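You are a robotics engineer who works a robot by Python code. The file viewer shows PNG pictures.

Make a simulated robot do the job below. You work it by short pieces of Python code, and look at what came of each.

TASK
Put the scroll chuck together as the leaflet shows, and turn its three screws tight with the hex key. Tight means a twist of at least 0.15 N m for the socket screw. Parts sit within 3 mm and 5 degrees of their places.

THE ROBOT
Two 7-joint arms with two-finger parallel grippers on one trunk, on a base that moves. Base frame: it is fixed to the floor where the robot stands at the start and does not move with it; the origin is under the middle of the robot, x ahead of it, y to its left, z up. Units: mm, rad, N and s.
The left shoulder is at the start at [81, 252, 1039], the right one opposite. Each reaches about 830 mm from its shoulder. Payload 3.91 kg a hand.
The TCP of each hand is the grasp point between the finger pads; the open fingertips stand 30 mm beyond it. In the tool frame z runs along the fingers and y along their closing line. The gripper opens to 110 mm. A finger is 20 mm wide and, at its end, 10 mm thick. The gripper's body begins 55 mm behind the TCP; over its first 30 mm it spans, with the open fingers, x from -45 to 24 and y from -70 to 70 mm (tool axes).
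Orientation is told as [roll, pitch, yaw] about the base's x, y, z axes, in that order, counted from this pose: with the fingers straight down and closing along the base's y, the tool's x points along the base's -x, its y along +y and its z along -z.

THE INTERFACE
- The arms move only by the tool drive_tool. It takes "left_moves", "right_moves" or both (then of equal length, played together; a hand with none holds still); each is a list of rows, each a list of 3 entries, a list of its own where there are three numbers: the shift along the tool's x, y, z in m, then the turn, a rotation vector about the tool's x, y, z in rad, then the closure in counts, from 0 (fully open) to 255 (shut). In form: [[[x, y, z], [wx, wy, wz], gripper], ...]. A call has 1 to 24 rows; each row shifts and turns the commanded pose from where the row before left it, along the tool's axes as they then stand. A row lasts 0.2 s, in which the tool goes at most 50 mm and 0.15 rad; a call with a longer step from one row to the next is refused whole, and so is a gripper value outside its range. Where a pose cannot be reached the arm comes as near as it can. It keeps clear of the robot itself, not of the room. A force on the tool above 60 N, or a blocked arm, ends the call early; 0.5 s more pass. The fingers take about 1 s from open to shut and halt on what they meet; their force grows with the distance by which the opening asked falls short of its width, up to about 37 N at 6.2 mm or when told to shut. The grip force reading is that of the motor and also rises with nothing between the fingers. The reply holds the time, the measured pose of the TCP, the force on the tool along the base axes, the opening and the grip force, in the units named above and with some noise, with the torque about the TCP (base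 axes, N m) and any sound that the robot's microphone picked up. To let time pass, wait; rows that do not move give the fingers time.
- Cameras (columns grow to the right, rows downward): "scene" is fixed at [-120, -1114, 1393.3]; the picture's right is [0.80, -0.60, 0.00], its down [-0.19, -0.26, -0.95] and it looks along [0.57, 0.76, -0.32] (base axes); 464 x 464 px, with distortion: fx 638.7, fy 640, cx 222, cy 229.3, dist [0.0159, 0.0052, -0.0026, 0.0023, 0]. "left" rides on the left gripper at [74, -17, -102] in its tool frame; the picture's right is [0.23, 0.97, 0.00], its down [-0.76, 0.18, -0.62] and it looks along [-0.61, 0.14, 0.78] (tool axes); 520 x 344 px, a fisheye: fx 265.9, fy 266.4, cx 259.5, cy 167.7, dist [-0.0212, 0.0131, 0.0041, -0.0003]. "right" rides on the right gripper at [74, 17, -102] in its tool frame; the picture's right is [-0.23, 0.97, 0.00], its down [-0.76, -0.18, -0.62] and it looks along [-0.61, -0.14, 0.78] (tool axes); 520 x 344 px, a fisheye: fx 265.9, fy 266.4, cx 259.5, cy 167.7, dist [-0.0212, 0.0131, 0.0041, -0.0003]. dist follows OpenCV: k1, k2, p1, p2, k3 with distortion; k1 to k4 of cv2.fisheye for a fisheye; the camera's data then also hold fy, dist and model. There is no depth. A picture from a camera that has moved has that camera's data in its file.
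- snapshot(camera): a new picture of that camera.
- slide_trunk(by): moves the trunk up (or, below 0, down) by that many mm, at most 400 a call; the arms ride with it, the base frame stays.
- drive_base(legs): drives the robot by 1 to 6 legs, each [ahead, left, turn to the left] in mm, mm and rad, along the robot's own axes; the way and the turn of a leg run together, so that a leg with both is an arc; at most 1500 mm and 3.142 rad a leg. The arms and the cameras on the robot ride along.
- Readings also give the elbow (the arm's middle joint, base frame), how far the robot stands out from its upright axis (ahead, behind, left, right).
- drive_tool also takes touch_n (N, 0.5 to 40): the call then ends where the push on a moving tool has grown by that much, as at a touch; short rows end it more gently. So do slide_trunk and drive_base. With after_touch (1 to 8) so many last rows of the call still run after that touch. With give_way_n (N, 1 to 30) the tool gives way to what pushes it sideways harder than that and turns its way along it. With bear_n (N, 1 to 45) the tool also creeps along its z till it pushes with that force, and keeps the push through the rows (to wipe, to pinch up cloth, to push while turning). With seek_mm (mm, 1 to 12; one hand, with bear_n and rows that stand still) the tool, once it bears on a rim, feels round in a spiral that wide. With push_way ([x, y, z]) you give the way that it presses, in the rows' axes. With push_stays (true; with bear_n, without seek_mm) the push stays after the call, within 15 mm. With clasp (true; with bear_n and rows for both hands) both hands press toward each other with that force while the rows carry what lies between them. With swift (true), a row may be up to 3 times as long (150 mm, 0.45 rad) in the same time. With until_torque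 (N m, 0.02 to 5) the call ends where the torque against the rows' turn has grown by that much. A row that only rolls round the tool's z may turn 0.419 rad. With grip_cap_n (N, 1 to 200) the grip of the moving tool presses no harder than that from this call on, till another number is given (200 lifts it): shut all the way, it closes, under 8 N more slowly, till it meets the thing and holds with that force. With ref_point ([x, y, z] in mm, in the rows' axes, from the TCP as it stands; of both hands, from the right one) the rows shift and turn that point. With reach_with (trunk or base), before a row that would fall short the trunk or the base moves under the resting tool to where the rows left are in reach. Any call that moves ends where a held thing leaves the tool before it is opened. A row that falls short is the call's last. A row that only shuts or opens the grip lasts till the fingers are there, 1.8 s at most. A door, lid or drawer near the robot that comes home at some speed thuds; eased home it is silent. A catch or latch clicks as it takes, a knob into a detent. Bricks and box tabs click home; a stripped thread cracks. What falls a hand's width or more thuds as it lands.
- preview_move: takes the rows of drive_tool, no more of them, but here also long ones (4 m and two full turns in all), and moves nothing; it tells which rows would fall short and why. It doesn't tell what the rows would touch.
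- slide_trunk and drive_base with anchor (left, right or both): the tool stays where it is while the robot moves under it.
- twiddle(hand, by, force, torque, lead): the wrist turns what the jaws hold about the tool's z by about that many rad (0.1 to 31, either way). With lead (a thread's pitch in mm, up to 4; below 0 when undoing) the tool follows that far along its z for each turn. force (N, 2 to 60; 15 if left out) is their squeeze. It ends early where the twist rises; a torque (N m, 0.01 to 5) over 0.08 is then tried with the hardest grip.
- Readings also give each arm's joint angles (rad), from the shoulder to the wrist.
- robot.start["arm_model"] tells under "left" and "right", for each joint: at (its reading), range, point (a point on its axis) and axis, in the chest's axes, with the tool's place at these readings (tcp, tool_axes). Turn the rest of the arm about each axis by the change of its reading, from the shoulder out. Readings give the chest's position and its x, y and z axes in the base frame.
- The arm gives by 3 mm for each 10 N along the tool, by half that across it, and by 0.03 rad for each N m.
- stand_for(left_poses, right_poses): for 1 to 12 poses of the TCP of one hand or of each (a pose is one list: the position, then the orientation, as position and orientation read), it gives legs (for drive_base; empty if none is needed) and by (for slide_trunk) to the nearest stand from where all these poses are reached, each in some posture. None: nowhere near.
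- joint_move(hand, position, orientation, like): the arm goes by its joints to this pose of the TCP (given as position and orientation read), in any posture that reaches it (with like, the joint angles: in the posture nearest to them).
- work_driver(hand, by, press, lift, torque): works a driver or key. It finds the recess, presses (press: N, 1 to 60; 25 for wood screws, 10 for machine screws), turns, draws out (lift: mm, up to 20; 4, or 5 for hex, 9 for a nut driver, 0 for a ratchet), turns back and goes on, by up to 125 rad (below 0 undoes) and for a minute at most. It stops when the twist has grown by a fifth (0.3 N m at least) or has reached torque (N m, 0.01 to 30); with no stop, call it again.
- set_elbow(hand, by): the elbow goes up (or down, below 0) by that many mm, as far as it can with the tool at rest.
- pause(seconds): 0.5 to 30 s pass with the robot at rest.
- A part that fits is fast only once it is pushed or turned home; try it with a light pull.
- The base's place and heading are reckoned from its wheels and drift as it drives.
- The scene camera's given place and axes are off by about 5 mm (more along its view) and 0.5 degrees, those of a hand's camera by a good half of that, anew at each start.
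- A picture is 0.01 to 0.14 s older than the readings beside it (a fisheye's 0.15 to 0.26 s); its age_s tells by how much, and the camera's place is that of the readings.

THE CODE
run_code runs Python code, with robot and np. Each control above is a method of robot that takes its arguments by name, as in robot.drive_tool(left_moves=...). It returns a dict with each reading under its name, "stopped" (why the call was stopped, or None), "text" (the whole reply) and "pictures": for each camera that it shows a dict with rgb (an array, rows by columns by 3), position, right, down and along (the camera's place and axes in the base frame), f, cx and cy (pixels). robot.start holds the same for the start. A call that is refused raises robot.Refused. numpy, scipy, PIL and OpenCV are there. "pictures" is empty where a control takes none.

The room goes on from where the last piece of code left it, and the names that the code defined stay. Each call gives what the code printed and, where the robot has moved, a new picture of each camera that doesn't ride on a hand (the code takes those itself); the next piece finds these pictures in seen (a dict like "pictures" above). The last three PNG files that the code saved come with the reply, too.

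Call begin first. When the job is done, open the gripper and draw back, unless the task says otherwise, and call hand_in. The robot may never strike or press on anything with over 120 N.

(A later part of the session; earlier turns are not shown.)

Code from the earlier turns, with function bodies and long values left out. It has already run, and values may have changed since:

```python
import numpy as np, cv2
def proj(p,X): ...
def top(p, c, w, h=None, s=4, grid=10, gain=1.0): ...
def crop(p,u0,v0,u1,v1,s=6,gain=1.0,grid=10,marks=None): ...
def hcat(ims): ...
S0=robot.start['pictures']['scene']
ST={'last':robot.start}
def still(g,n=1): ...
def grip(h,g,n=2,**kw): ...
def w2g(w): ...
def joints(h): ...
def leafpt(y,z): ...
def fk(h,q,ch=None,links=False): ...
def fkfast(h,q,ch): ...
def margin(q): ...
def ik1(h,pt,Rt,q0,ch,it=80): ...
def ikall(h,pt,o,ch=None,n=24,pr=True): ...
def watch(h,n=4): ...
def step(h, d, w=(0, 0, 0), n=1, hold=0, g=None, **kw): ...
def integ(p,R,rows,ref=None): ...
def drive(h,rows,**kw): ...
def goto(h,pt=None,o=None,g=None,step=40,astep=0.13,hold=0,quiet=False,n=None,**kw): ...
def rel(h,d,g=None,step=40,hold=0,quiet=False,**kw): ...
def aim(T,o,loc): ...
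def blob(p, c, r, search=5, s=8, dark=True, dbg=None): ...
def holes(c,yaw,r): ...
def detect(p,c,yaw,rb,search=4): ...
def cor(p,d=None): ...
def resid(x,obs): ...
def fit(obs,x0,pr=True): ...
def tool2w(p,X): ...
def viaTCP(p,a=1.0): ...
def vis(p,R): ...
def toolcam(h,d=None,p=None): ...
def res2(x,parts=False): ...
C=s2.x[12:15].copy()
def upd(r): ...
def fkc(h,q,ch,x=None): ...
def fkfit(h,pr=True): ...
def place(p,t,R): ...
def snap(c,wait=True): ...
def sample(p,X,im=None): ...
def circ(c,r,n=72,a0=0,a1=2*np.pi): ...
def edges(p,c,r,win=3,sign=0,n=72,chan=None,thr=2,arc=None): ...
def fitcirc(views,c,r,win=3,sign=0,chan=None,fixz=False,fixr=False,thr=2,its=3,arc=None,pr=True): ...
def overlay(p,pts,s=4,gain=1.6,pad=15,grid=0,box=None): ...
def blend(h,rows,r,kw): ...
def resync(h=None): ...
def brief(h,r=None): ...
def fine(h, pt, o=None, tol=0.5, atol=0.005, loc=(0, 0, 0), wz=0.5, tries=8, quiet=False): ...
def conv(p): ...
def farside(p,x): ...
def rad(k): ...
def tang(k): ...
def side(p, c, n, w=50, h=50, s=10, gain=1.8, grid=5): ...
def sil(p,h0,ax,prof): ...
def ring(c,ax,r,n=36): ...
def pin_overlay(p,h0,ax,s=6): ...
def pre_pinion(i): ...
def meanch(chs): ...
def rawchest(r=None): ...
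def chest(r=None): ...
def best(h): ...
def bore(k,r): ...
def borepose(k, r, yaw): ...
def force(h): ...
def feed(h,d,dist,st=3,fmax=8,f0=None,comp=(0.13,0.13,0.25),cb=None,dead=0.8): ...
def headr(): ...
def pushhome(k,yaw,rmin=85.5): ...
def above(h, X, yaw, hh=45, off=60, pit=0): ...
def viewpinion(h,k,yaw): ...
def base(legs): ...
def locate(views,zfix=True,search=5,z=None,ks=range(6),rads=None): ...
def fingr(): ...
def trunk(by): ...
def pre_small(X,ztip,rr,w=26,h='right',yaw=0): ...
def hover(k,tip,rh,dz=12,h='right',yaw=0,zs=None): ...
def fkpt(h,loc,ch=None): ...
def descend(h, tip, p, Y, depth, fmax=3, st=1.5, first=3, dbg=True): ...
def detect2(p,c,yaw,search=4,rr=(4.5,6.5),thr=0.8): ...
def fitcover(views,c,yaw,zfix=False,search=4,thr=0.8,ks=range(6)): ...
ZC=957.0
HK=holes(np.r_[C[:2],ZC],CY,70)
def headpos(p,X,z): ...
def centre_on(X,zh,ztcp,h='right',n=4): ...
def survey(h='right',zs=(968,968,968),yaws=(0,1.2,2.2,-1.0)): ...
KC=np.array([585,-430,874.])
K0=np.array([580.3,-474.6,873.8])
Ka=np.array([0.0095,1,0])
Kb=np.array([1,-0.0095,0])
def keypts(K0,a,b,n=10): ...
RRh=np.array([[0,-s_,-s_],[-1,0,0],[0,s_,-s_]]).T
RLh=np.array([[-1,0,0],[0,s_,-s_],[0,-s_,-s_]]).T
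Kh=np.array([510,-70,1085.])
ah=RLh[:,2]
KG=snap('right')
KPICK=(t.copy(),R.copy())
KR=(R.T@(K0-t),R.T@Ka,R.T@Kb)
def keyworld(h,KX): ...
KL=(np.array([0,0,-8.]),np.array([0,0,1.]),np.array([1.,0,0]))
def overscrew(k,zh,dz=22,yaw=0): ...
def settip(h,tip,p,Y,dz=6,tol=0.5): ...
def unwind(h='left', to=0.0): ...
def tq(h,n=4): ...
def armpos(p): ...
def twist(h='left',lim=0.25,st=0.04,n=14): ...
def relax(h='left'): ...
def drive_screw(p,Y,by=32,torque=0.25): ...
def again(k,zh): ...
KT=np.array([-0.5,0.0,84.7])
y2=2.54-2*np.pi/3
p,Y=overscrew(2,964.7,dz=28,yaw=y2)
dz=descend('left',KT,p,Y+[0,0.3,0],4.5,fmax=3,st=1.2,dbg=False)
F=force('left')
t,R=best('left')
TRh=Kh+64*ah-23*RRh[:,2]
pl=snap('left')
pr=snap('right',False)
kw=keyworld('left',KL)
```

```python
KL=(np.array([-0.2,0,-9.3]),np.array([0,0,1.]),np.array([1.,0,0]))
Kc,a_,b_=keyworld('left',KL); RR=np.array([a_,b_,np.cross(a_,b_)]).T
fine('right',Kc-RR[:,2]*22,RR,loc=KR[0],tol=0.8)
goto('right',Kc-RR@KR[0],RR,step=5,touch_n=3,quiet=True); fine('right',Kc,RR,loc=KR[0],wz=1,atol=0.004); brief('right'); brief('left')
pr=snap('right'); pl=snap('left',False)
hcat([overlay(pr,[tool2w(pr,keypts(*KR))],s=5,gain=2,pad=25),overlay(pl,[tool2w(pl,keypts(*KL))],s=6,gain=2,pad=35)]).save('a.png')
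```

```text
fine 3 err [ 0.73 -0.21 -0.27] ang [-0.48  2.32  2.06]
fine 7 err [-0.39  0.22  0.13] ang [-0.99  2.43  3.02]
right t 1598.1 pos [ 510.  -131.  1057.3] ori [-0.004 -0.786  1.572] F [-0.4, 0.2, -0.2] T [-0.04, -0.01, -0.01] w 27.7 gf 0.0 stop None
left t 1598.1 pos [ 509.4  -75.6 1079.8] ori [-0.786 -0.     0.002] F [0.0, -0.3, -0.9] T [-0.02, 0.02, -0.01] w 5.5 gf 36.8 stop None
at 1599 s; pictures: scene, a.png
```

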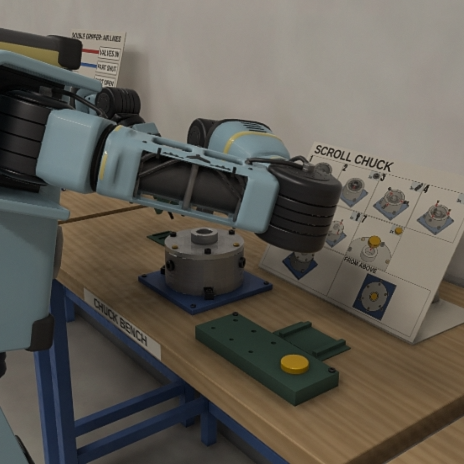

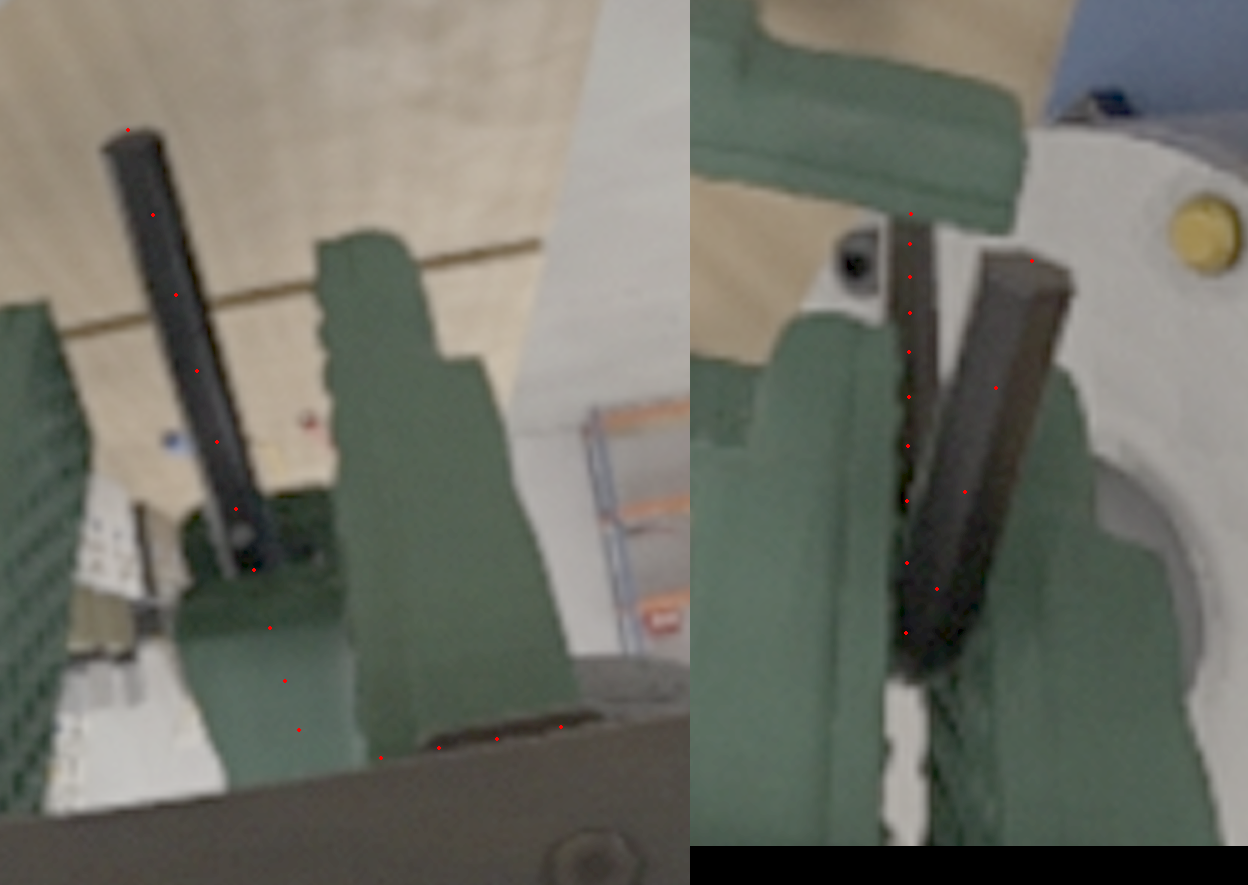

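```python
drive('right',still(w2g(12),1)); grip('right',255,n=3); brief('left')
assert 4.5<ST['last']['right_gripper_width']<7
drive('left',still(w2g(30),3)); resync('left'); rel('left',-RLh[:,2]*70,step=12,quiet=True)
goto('left',[540,200,1140],[0,0,0],quiet=True); resync('right')
goto('right',[520,-280,1075],[0,0,np.pi/2],quiet=True)
goto('right',[540,-350,1070],[0,0,0],quiet=True)
goto('right',KPICK[0]+[0,0,120],KPICK[1],quiet=True)
goto('right',KPICK[0]+[0,0,20],KPICK[1],step=20,quiet=True); fine('right',KPICK[0]+[0,0,8],KPICK[1]); joints('right')
p=snap('right'); hcat([overlay(q,[keypts(K0,Ka,Kb)],s=4.5,gain=2,pad=35) for q in (KG,p)]).save('a.png')
```

```text
right t 1600.2 pos [ 509.9 -131.  1057.3] ori [-0.006 -0.786  1.576] F [-0.53, -0.11, -0.13] T [-0.02, -0.05, 0.09] w 5.5 gf 36.8 stop None
left t 1600.2 pos [ 509.5  -75.5 1079.7] ori [-0.786 -0.     0.001] F [0.3, -0.04, -0.52] T [0.01, 0.09, -0.02] w 5.5 gf 36.2 stop None
fine 7 err [-0.09 -0.75  0.11] ang [-3.16 -0.66  1.11]
right [1.473, 0.977, -1.67, 1.806, 1.34, -1.29, 2.443] elbow [367.3, -614.0, 1188.5] trunk [-501.0, 14.0]
at 1620 s; pictures: scene, a.png
```

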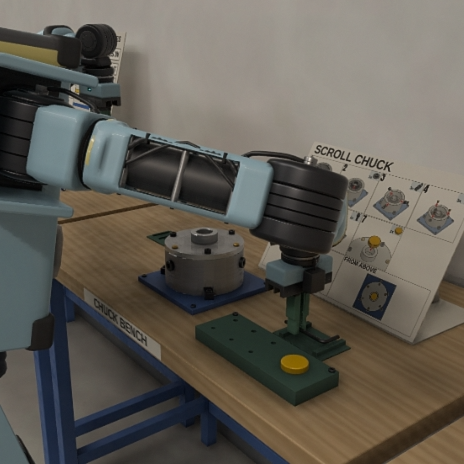

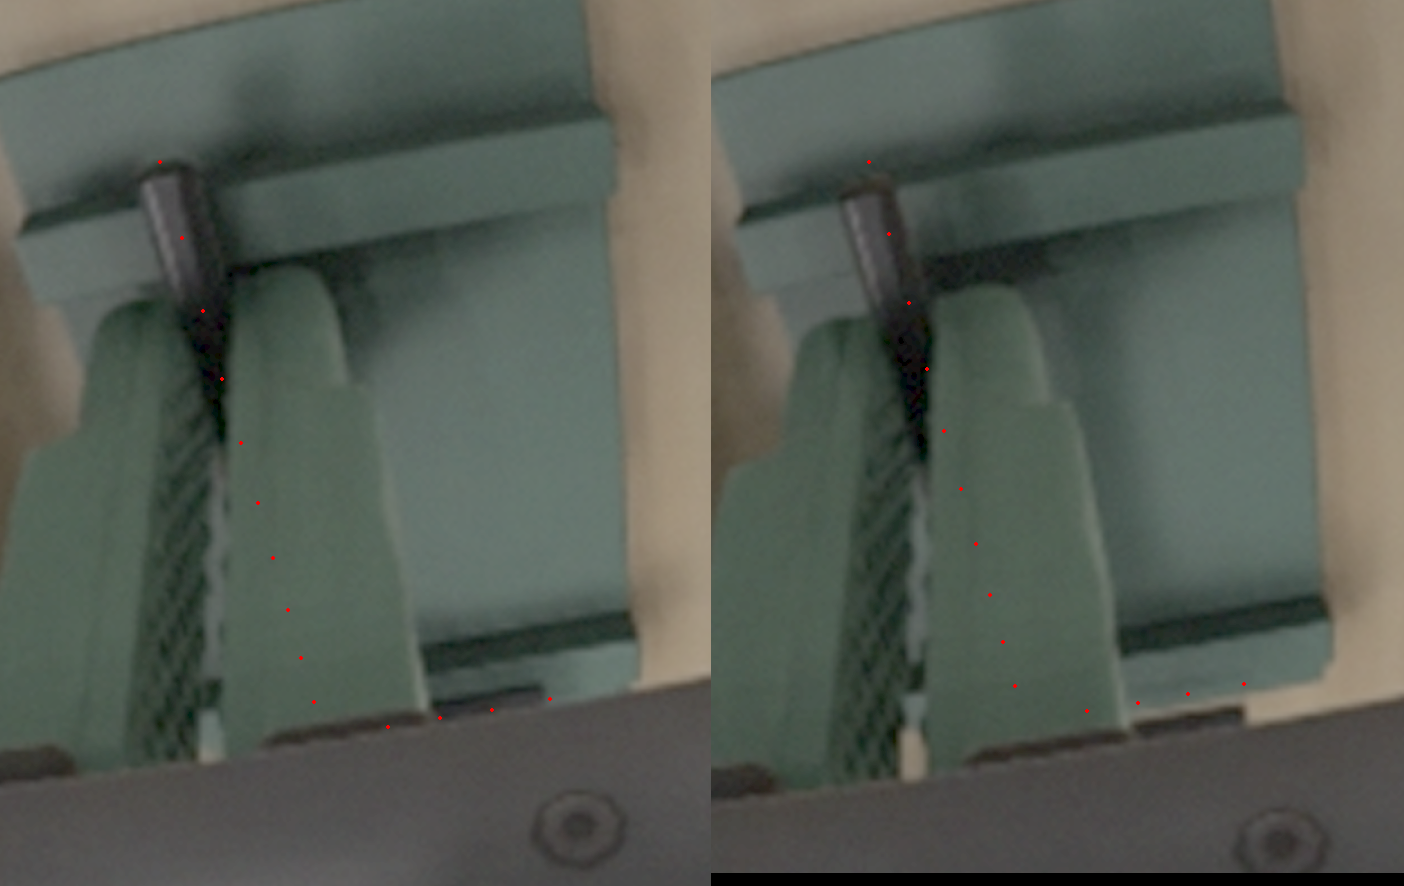

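```python
fine('right',KPICK[0]+[0,1.0,3],KPICK[1])
feed('right',[0,0,-1],5,st=0.7,fmax=1.0,f0=np.zeros(3),comp=(0,0,0))
drive('right',still(w2g(22),3)); resync('right'); rel('right',[0,0,45],step=10,quiet=True); drive('right',still(0,1))
goto('right',aim(KC,[0,0,0],(-20,0,85)),[0,0,0],quiet=True); p=snap('right')
overlay(p,[keypts(K0,Ka,Kb)],s=6,gain=1.8,pad=30).save('b.png')
CP=np.array([487,-515,894.]); CPV=[]
for yaw,loc in [(0,(-20,0,75)),(1.2,(-20,0,70)),(-1.2,(-20,0,70))]:
    o=[0,0,yaw]; goto('right',aim(CP,o,loc),o,quiet=True); CPV.append(snap('right'))
hcat([top(q,CP,80,s=7,gain=1.5) for q in CPV]).save('a.png'); joints('right')
```

```text
fine 7 err [-0.18 -0.84 -0.7 ] ang [-3.1   0.4   2.27]
  0.7 [ 580.9 -408.5  899.7] F [-0.1 -0.   0. ] ax 0.0 [0.01, 0.0, -0.03] 
  1.4 [ 580.4 -408.7  897.3] F [-0.3 -0.2 -0.2] ax -0.2 [0.03, -0.01, 0.0] 
  2.1 [ 580.7 -408.5  897.8] F [ 0.2 -0.3  0.1] ax 0.1 [0.01, -0.01, 0.02] 
  2.8 [ 581.5 -410.1  897. ] F [0.1 0.  1. ] ax 1.0 [-0.03, -0.02, -0.04] 
  3.5 [ 581.5 -409.5  897. ] F [-0.2 -0.3  3.2] ax 3.2 [-0.11, -0.01, 0.0] 
halt None
right [1.566, 1.419, -1.688, 2.155, 1.381, -1.346, 1.95] elbow [243.4, -679.9, 1233.9] trunk [-501.0, 14.0]
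at 1645 s; pictures: scene, b.png, a.png
```

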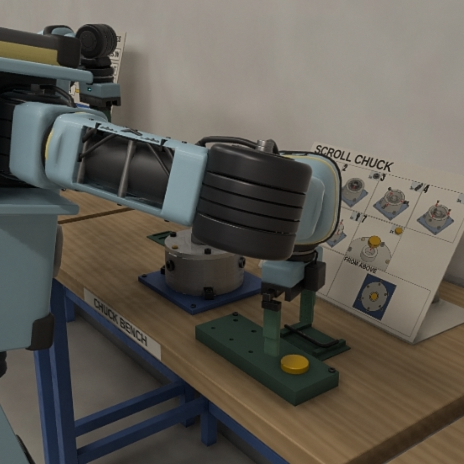

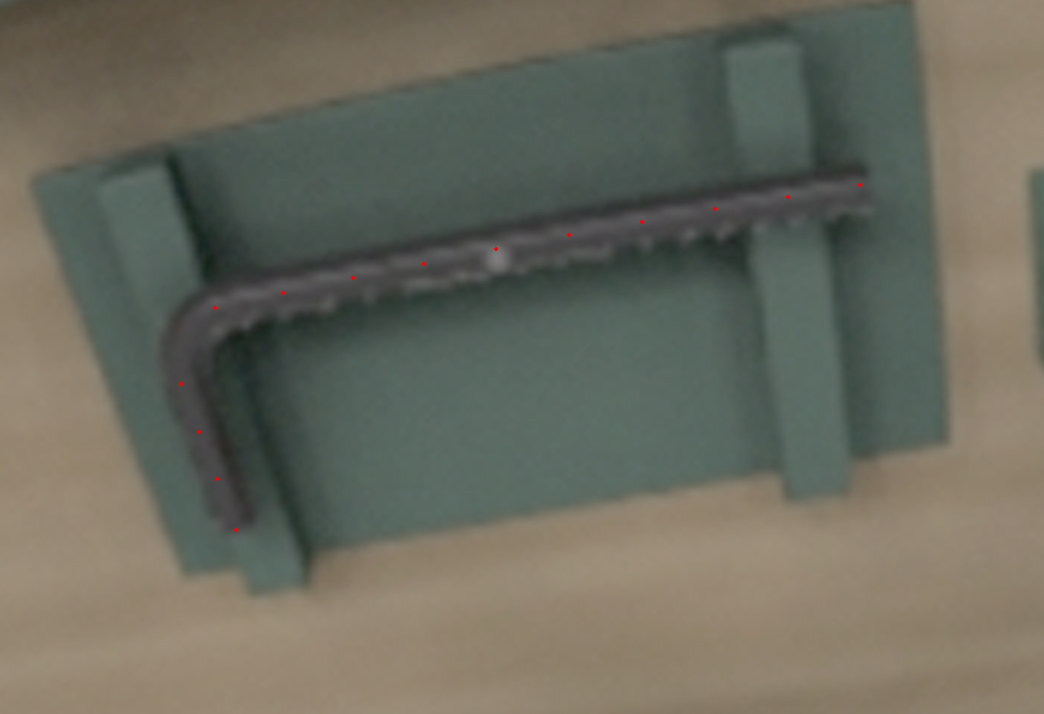

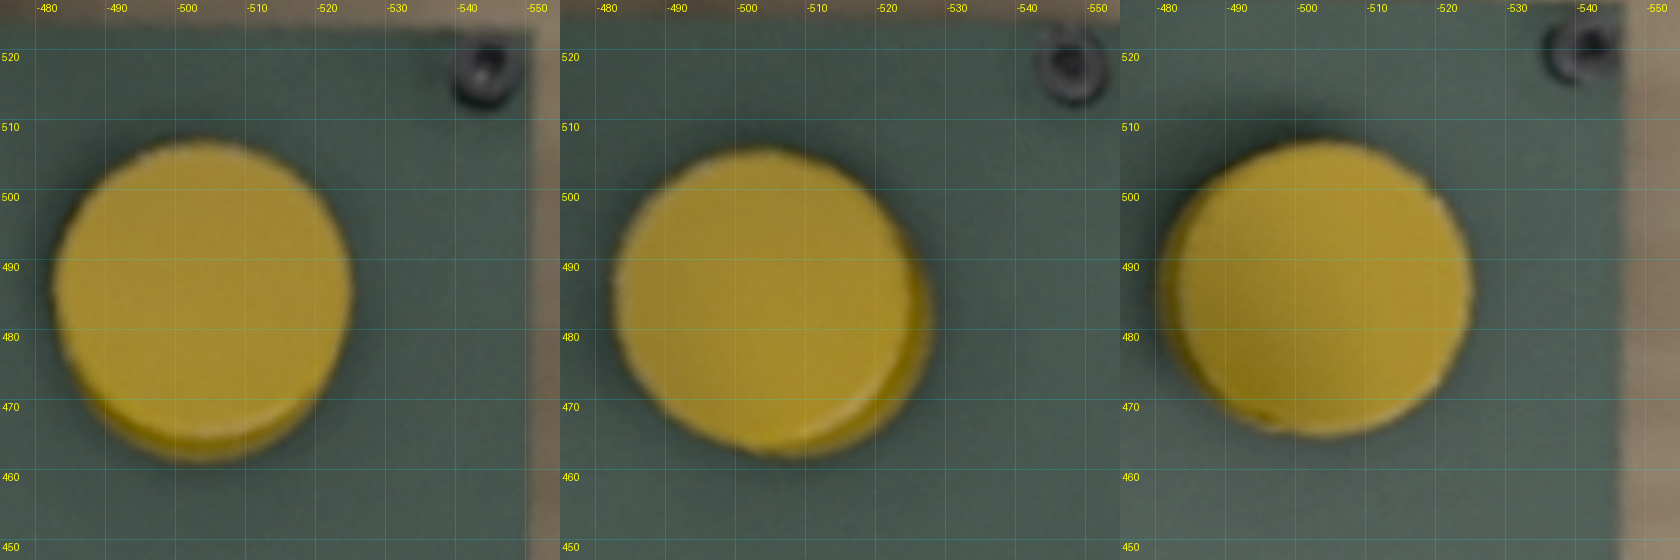

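```python
cap=fitcirc(CPV,[485.4,-504,894],21,win=2,sign=-1,chan=[1,0,0])
o=[0,0,0]; T=np.r_[cap[:2],917.3]
goto('right',T+[0,0,40],o,g=w2g(60),quiet=True); fine('right',T+[0,0,20],o)
goto('right',T,o,step=5,touch_n=4,quiet=True); fine('right',T,o,atol=0.003); brief('right')
p=snap('right'); c2=fitcirc([p],cap[:3],21,win=2,sign=-1,chan=[1,0,0],fixz=True); print(p['tcp'][1].T@(c2[:3]-p['tcp'][0]))
overlay(p,[circ(cap[:3],cap[3]),circ(np.r_[cap[:2],885],cap[3])],s=6,gain=1.5,pad=30).save('a.png')
```

```text
circle [ 485.39 -503.95  894.04   20.95] n [72, 72, 72] mad 0.20
fine 0 err [-0.18  0.18  0.62] ang [ 4.89 -1.16 -3.67]
fine 7 err [0.02 0.27 0.1 ] ang [ 0.74 -2.66 -1.13]
right t 1654.5 pos [ 485.4 -504.2  917.2] ori [-0.001  0.003  0.001] F [-1.0, -1.4, 0.3] T [-0.04, -0.01, 0.0] w 60.0 gf 0.1 stop None
circle [ 485.09 -504.01  894.04   20.79] n [72] mad 0.10
[ 0.23  0.09 23.25]
at 1655 s; pictures: scene, a.png
```

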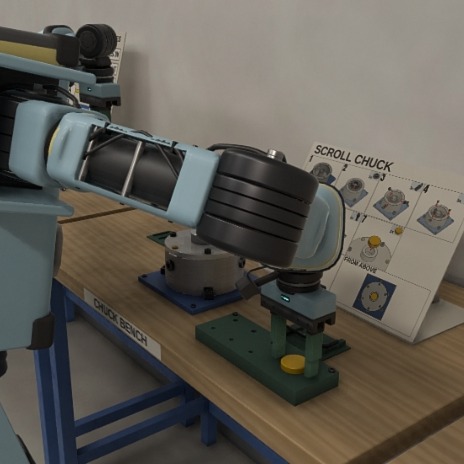

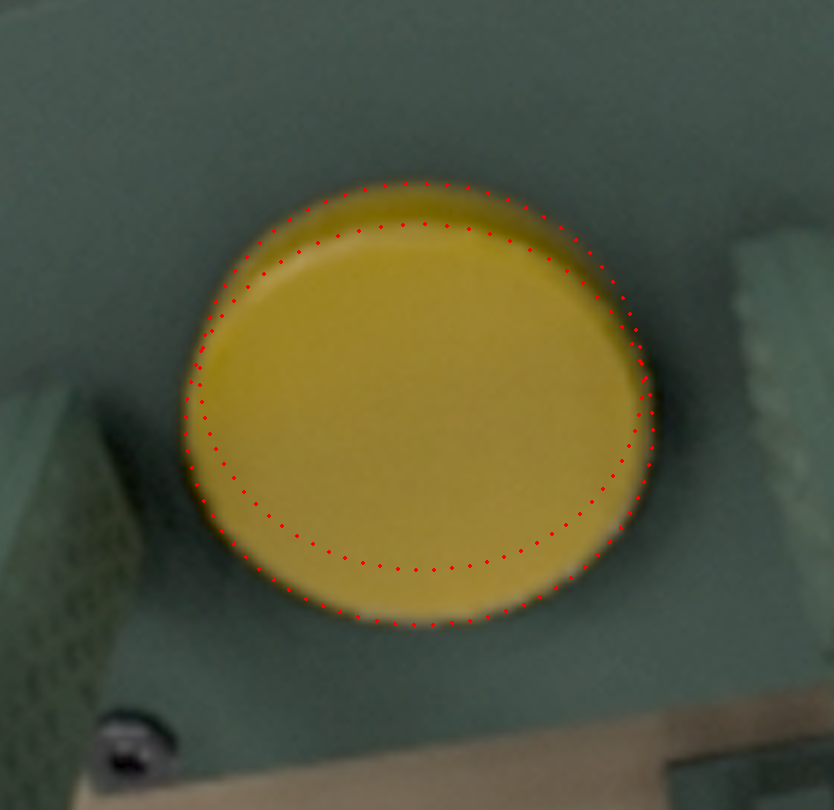

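```python
grip('right',255,n=2); p=snap('right'); c2=fitcirc([p],cap[:3],21,win=2,sign=-1,chan=[1,0,0],fixz=True); CAPT=p['tcp'][1].T@(c2[:3]-p['tcp'][0]); print(CAPT)
feed('right',[0,0,1],24,st=6,fmax=8,f0=np.zeros(3)); rel('right',[0,0,125],step=30,quiet=True)
sc=snap('scene'); t,R=best('right'); uv=proj(sc,t+[0,0,-30])[0]
HB=np.array([588.4,-129.8,976.6])
goto('right',HB+[-25,0,95],[0,0,0],quiet=True); pa=snap('right')
goto('right',HB+[0,0,85],[0,0,0],quiet=True); pb=snap('right'); sc2=snap('scene')
uv2=proj(sc2,best('right')[0]+[0,0,-40])[0]
hcat([overlay(q,[circ(HB,16.6),circ(HB,27),tool2w(q,circ(CAPT,21))],s=5,gain=1.5,pad=20) for q in (pa,pb)]+[crop(sc2,uv2[0]-35,uv2[1]-30,uv2[0]+35,uv2[1]+45,s=8,gain=1.5,grid=0)]).save('a.png')
```

```text
right t 1656.0 pos [ 485.5 -504.4  917.2] ori [-0.002  0.002  0.002] F [0.32, 0.09, -0.04] T [-0.01, 0.0, 0.02] w 40.0 gf 36.8 stop None
circle [ 485.31 -503.88  894.04   20.75] n [72] mad 0.18
[ 0.15  0.39 23.25]
  6.0 [ 484.7 -504.3  922.5] F [ 0.4  0.1 -0.4] ax 0.4 [0.0, -0.02, 0.03] 
  12.0 [ 484.3 -503.9  927.9] F [-0.1  0.2  0.1] ax -0.1 [0.04, -0.02, 0.02] 
  18.0 [ 485.  -503.5  934.2] F [-0.5 -0.   0.2] ax -0.2 [0.01, -0.01, 0.02] 
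  24.0 [ 485.1 -503.6  940.7] F [ 0.  -0.2 -0.2] ax 0.1 [-0.01, -0.02, -0.04]
at 1665 s; pictures: scene, a.png
```

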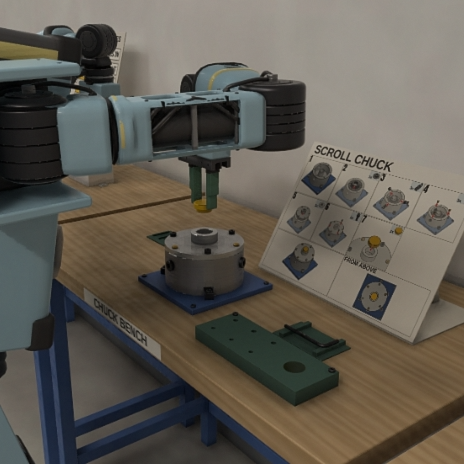

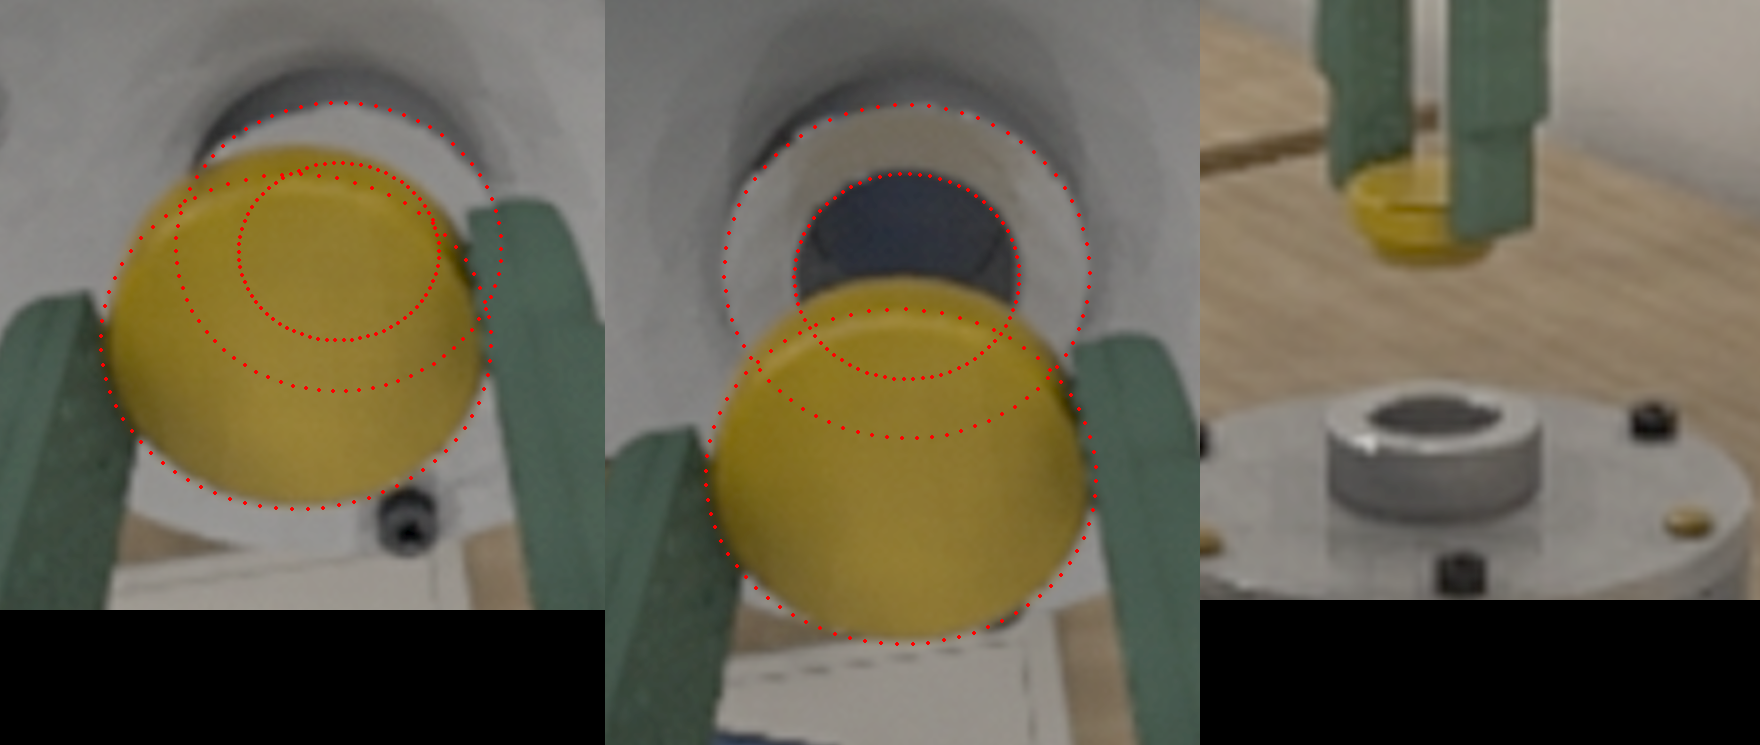

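```python
PL=np.array([0.15,0.1,43.0])
dz=descend('right',PL,pb,HB,14,fmax=5,st=1.2); brief('right'); t,R=best('right'); print('cap top',t+R@CAPT)
```

```text
dz 1.7 exy [0.8 0.9] F [-0.6 -0.4 -0.2]
   dz 2.0 exy [0.1 0.1] F [ 0.1 -0.2 -0.8]
   dz 0.8 exy [-1.  -0.1] F [-0.2 -0.1 -0.3]
   dz 0.8 exy [-0.6  0.5] F [-0.1  0.4 -0. ]
   dz 0.4 exy [0.3 0.2] F [ 0.4 -0.2 -0.2]
   dz -1.1 exy [ 0.9 -0.5] F [ 0.2 -0.3 -0.1]
   dz -0.5 exy [-0.3  0.1] F [-0.2  0.2 -0.2]
   dz -0.4 exy [-0.  -1.4] F [-0.4  0.1 -0.1]
   dz -0.5 exy [-0.8  0.2] F [ 0.   0.  -0.1]
   dz -0.5 exy [-0.8  0.2] F [-0.2 -0.1 -0.3]
   dz -0.4 exy [ 0.3 -0.9] F [ 0.3 -0.5 -0.1]
   dz -0.4 exy [ 0.3 -0.9] F [0.2 0.  0.3]
   dz -0.4 exy [-0.2  1.1] F [-0.2 -0.2  0.1]
   dz -0.5 exy [-0.8  0.2] F [ 0.3  0.3 -0.1]
   dz -0.1 exy [0.6 1.1] F [ 0.1 -0.1  0.2]
   dz -0.1 exy [ 0.8 -0.8] F [ 0.  -0.1 -0.4]
   dz -0.2 exy [-1.4  1.4] F [ 0.  -0.1  0.4]
   dz -0.1 exy [-0.6  1.1] F [ 0.3 -0.  -0.3]
   dz -0.1 exy [ 0.5 -0. ] F [-0.2  0.  -0.4]
   dz -1.7 exy [ 1.  -1.3] F [ 0.2 -0.4 -0.2]
   dz -1.8 exy [-0.1 -0.2] F [-0.   0.3 -0.3]
   dz -2.5 exy [-0.3 -0.3] F [ 0.1  0.1 -0.4]
   dz -2.5 exy [-1.2 -0.6] F [-0.5 -0.3  1.4]
   dz -3.3 exy [-0.8  0.2] F [-0.8 -0.6  2.2]
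   dz -6.0 exy [0.2 0.3] F [-1.3 -0.2  1.3]
   dz -6.8 exy [0.4 0.5] F [-0.8  0.  -0.1]
   dz -7.6 exy [0.4 0.1] F [-1.2  0.7  0.3]
   dz -9.1 exy [0.6 0.1] F [-0.9 -0.2  0.7]
   dz -9.7 exy [0.3 0.2] F [-0.5 -0.   4.1]
   dz -9.8 exy [-0.1  0.2] F [-1.8 -2.   7.8]
right t 1686.5 pos [ 588.5 -130.2 1010.4] ori [-0.     0.001  0.001] F [-1.83, -2.05, 7.78] T [-0.09, 0.09, 0.01] w 40.0 gf 36.9 stop None
cap top [ 588.28 -129.78  987.19]
at 1687 s; pictures: scene
```

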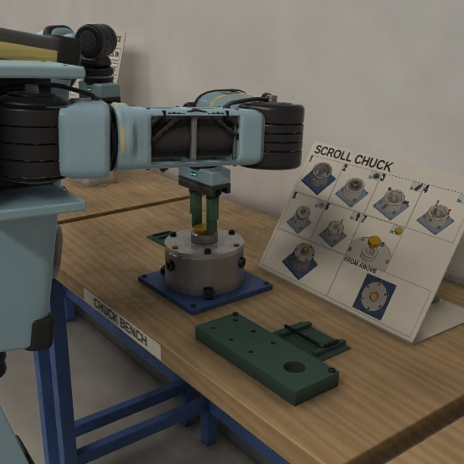

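```python
z0=fkpt('right',CAPT)[2]
r=drive('right',still(255,12),bear_n=20); brief('right'); print(fkpt('right',CAPT)[2]-z0, best('right')[0]+best('right')[1]@CAPT)
p=snap('right'); t,R=p['tcp']; c2=fitcirc([p],t+R@CAPT,21,win=2,sign=-1,chan=[1,0,0],fixz=True); print(R.T@(c2[:3]-t))
sc2=snap('scene'); uv2=proj(sc2,HB)[0]
hcat([overlay(p,[circ(HB,27),tool2w(p,circ(CAPT,21))],s=5,gain=1.5,pad=20),crop(sc2,uv2[0]-35,uv2[1]-30,uv2[0]+35,uv2[1]+35,s=9,gain=1.5,grid=0)]).save('a.png')
```

```text
!! heard : snap
right t 1689.1 pos [ 589.  -130.1 1011.1] ori [ 0.002 -0.005 -0.   ] F [-2.41, -2.96, 18.89] T [-0.16, 0.1, -0.01] w 40.0 gf 36.1 stop None
0.9382744716191382 [ 588.98 -129.7   987.82]
circle [ 589.01 -130.12  987.66   21.28] n [58] mad 0.26
[-0.55 -0.17 23.25]
at 1690 s; pictures: scene, a.png
```

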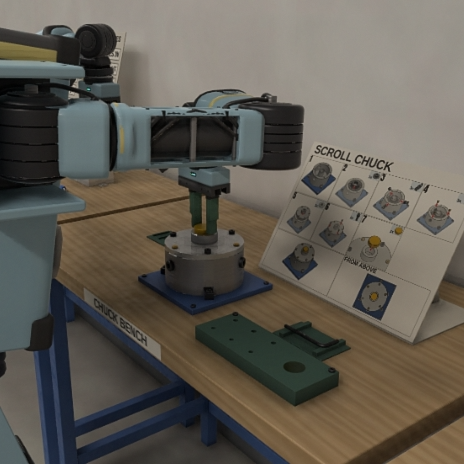

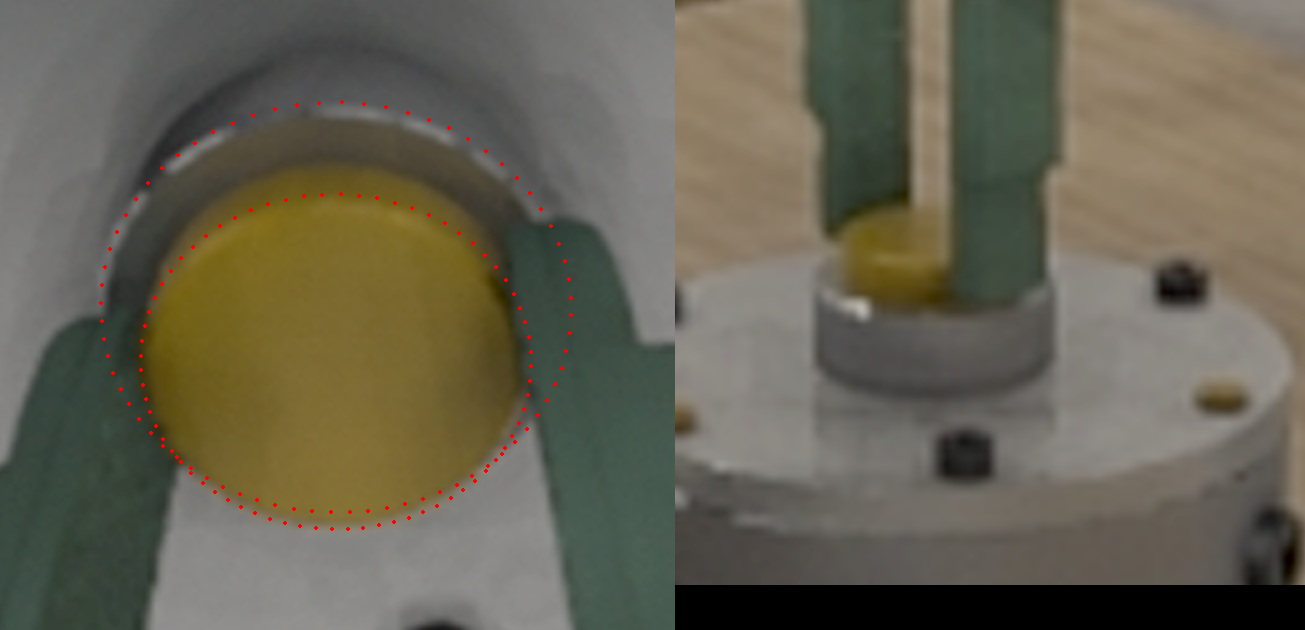

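```python
for i in range(16):
    r=step('right',(0,0,0.7),hold=2); F=force('right'); print(best('right')[0].round(1),F.round(1))
    if F[2]<-2.5: break
step('right',(0,0,-0.7),hold=2); print(force('right'))
```

```text
[ 588.3 -130.  1010.9] [-1.2 -2.2 17.5]
[ 588.7 -129.7 1011.4] [-2.3 -3.9 16.8]
[ 588.7 -129.6 1011.3] [-3.2 -3.4 14.7]
[ 588.4 -129.6 1010.8] [-2.8 -3.3 14. ]
[ 588.6 -129.6 1011.3] [-2.5 -3.6 13.7]
[ 588.6 -129.5 1011.3] [-2.1 -3.1 10.3]
[ 588.3 -129.5 1010.8] [-3.  -2.9 10.7]
[ 588.5 -129.7 1011.2] [-2.  -2.8  8.5]
[ 588.6 -129.5 1011.7] [-2.6 -2.3  6.6]
[ 588.3 -130.  1011.3] [-0.8 -0.3  4.2]
[ 587.9 -129.4 1010.9] [-1.5 -1.6  4.1]
[ 588.5 -130.  1011.3] [-2.  -1.9  2.8]
[ 587.9 -129.9 1010.7] [-2.7 -0.   0.1]
[ 588.4 -130.1 1010.8] [-3.5 -0.7  0.7]
[ 587.7 -129.8 1010.7] [-3.2 -0.1 -1.7]
[ 587.7 -130.  1010.9] [-2.9 -0.  -3.7]
[-2.95 -0.01 -1.27]
at 1702 s; pictures: scene
```

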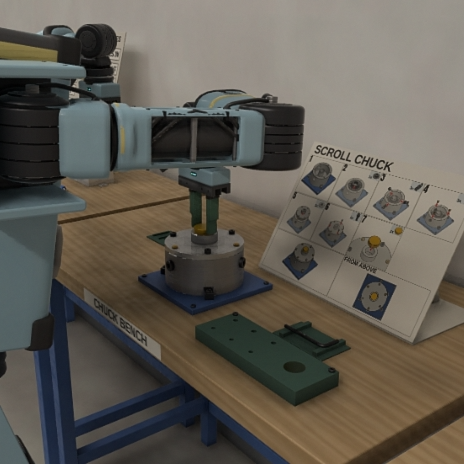

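```python
drive('right',still(w2g(62),3)); resync('right'); rel('right',[0,0,45],step=12,quiet=True); drive('right',still(0,1))
vs=[]
for yaw in (-0.9,0,1.1,2.0):
    o=[0,0,yaw]; goto('right',aim(np.r_[C[:2],ZC],o,(-30,0,90)),o,quiet=True); vs.append(snap('right'))
for k in (0,2,4): fitcirc(vs,np.r_[HK[k][:2],964.8],3.1,win=2,sign=1)
for k in (1,3,5): fitcirc(vs,np.r_[HK[k][:2],959.5],6,win=2.5,sign=-1,chan=[1,0,-1])
fitcirc(vs,np.r_[C[:2],987],21,win=2,sign=-1,chan=[1,0,-1],arc=lambda p,x:tuple(np.array(farside(p,x))+[-0.6,0.6]))
fitcirc(vs,np.r_[C[:2],957],80,win=2,sign=0,chan=[1,0,-1],arc=lambda p,x:tuple(np.array(farside(p,x))+[-0.4,0.4]),thr=1)
top(vs[1],np.r_[C[:2],960],220,s=4,gain=1.3,grid=0).save('b.png')
goto('right',[580,-300,1060],[0,0,np.pi/2],quiet=True)
o=[0,-1.0,np.pi/2]; goto('right',[588,-270,1040],o,quiet=True); goto('right',[588,-255,1003],o,quiet=True,touch_n=5); ps=snap('right'); print(ps['position']); joints('right')
side(ps,np.r_[C[:2],950],np.array([0,-1.,0]),230,110,s=7,gain=1.5,grid=0).save('a.png')
```

```text
circle [ 657.73 -130.94  965.26    2.9 ] n [72, 72, 72, 72] mad 0.29
circle [553.61 -69.49 965.75   3.22] n [72, 72, 72, 72] mad 0.20
circle [ 552.42 -190.71  965.4     3.24] n [72, 72, 72, 72] mad 0.28
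circle [623.66 -69.93 959.92   5.5 ] n [72, 72, 72, 72] mad 0.21
circle [ 518.01 -129.49  959.82    5.75] n [72, 72, 72, 72] mad 0.20
circle [ 622.2  -191.17  959.66    5.58] n [72, 72, 72, 72] mad 0.21
circle [ 588.09 -130.38  986.81   20.58] n [72, 72, 72, 72] mad 0.18
circle [ 588.   -130.4   958.12   79.59] n [72, 72, 71, 71] mad 0.39
[ 566.3  -378.06  997.96]
right [1.232, 0.976, -1.309, 1.803, 2.138, -0.853, -1.168] elbow [355.6, -612.8, 1148.1] trunk [-501.0, 13.0]
at 1720 s; pictures: scene, b.png, a.png
```

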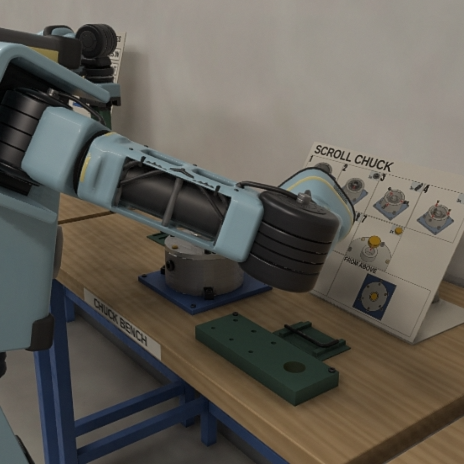

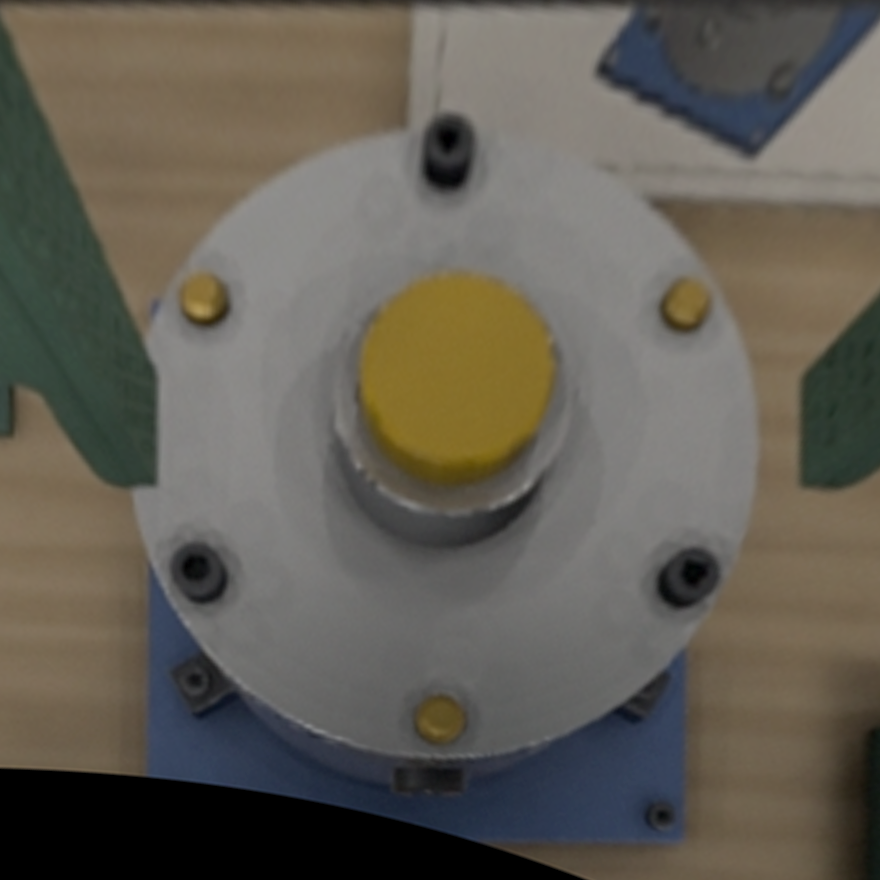

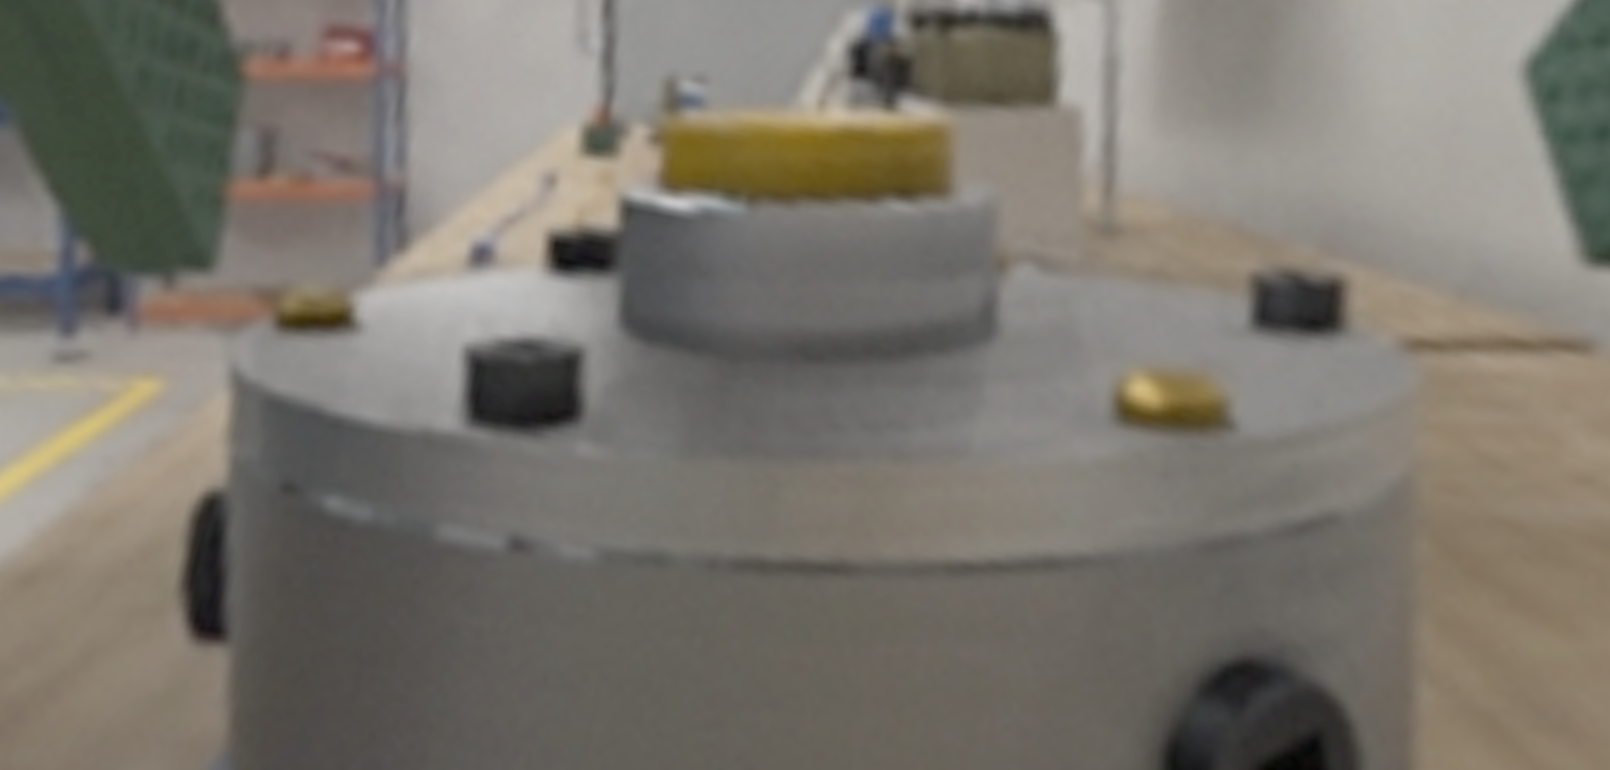

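```python
goto('right',[570,-300,1080],[0,-0.6,np.pi/2],quiet=True); goto('right',[520,-380,1170],[0,0,0],g=0,quiet=True)
goto('left',[540,200,1170],[0,0,0],g=0,quiet=True)
base([[-130,0,0]]); brief('left'); brief('right')
sc=snap('scene')
hcat([crop(q,30,120,464,420,s=2.2,gain=1.2,grid=0) for q in (S0,sc)]).save('a.png')
```

```text
[27.9, -102.6, -0.008] None
left t 1728.0 pos [ 413.2  200.3 1170.1] ori [-0.002  0.001 -0.001] F [-0.02, 0.22, 0.03] T [0.0, 0.02, 0.01] w 110.0 gf 0.1 stop None
right t 1728.0 pos [ 392.4 -378.6 1169.3] ori [-0.004 -0.002  0.   ] F [0.0, 0.35, 0.02] T [0.0, 0.05, -0.03] w 109.7 gf 0.2 stop None
at 1728 s; pictures: scene, a.png
```

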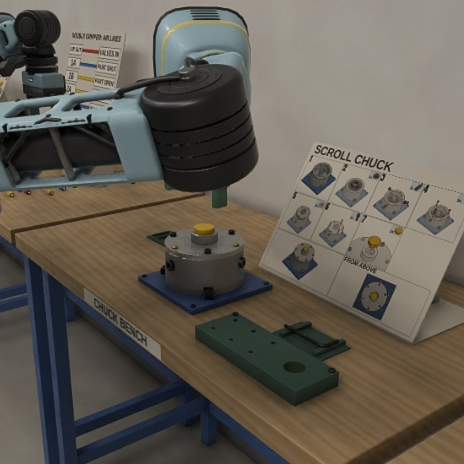

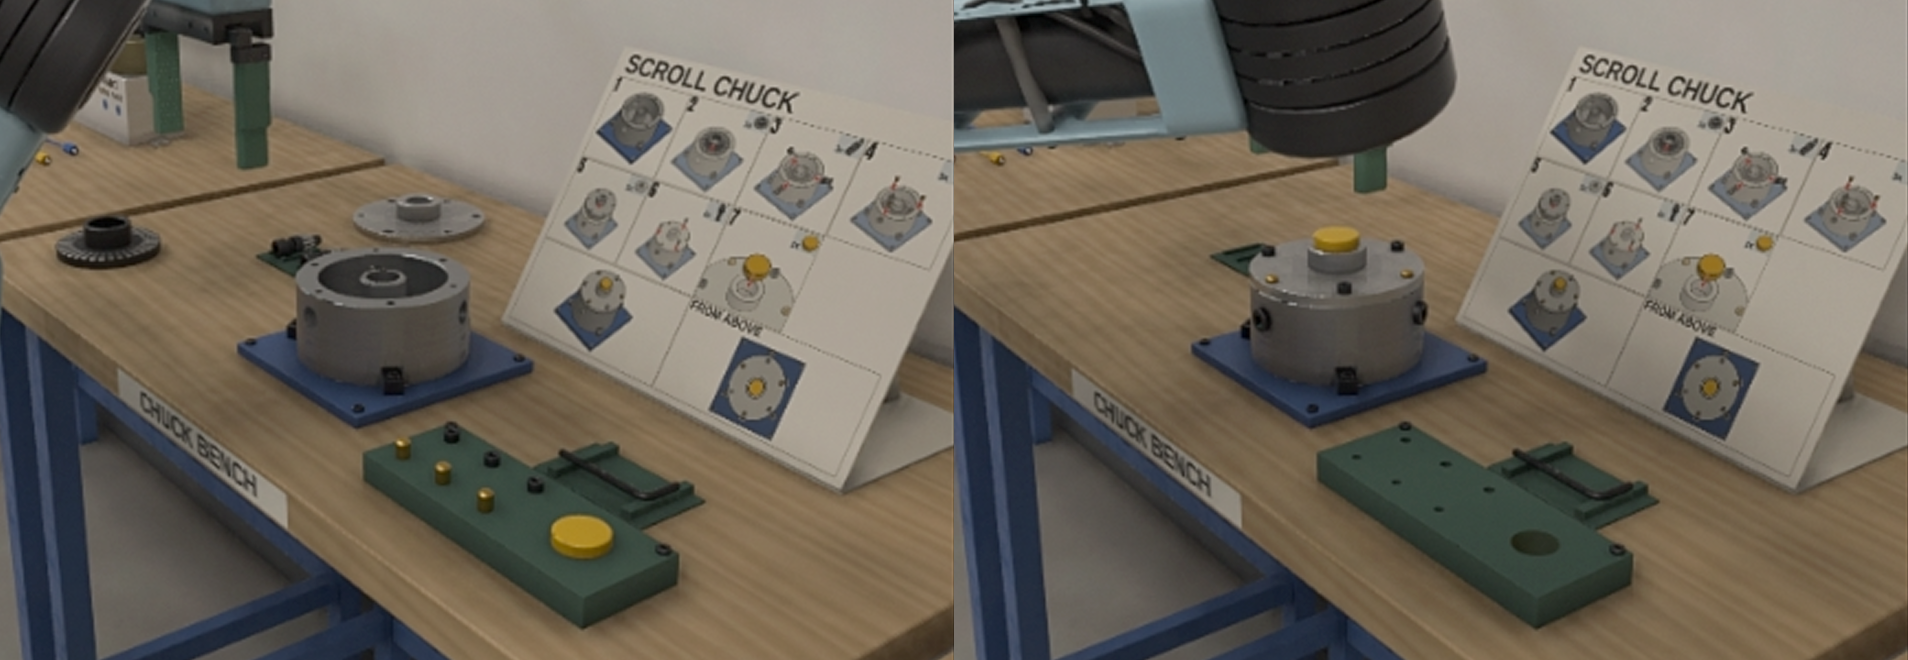

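Request:
hand_in()

```text
Handed in.
```

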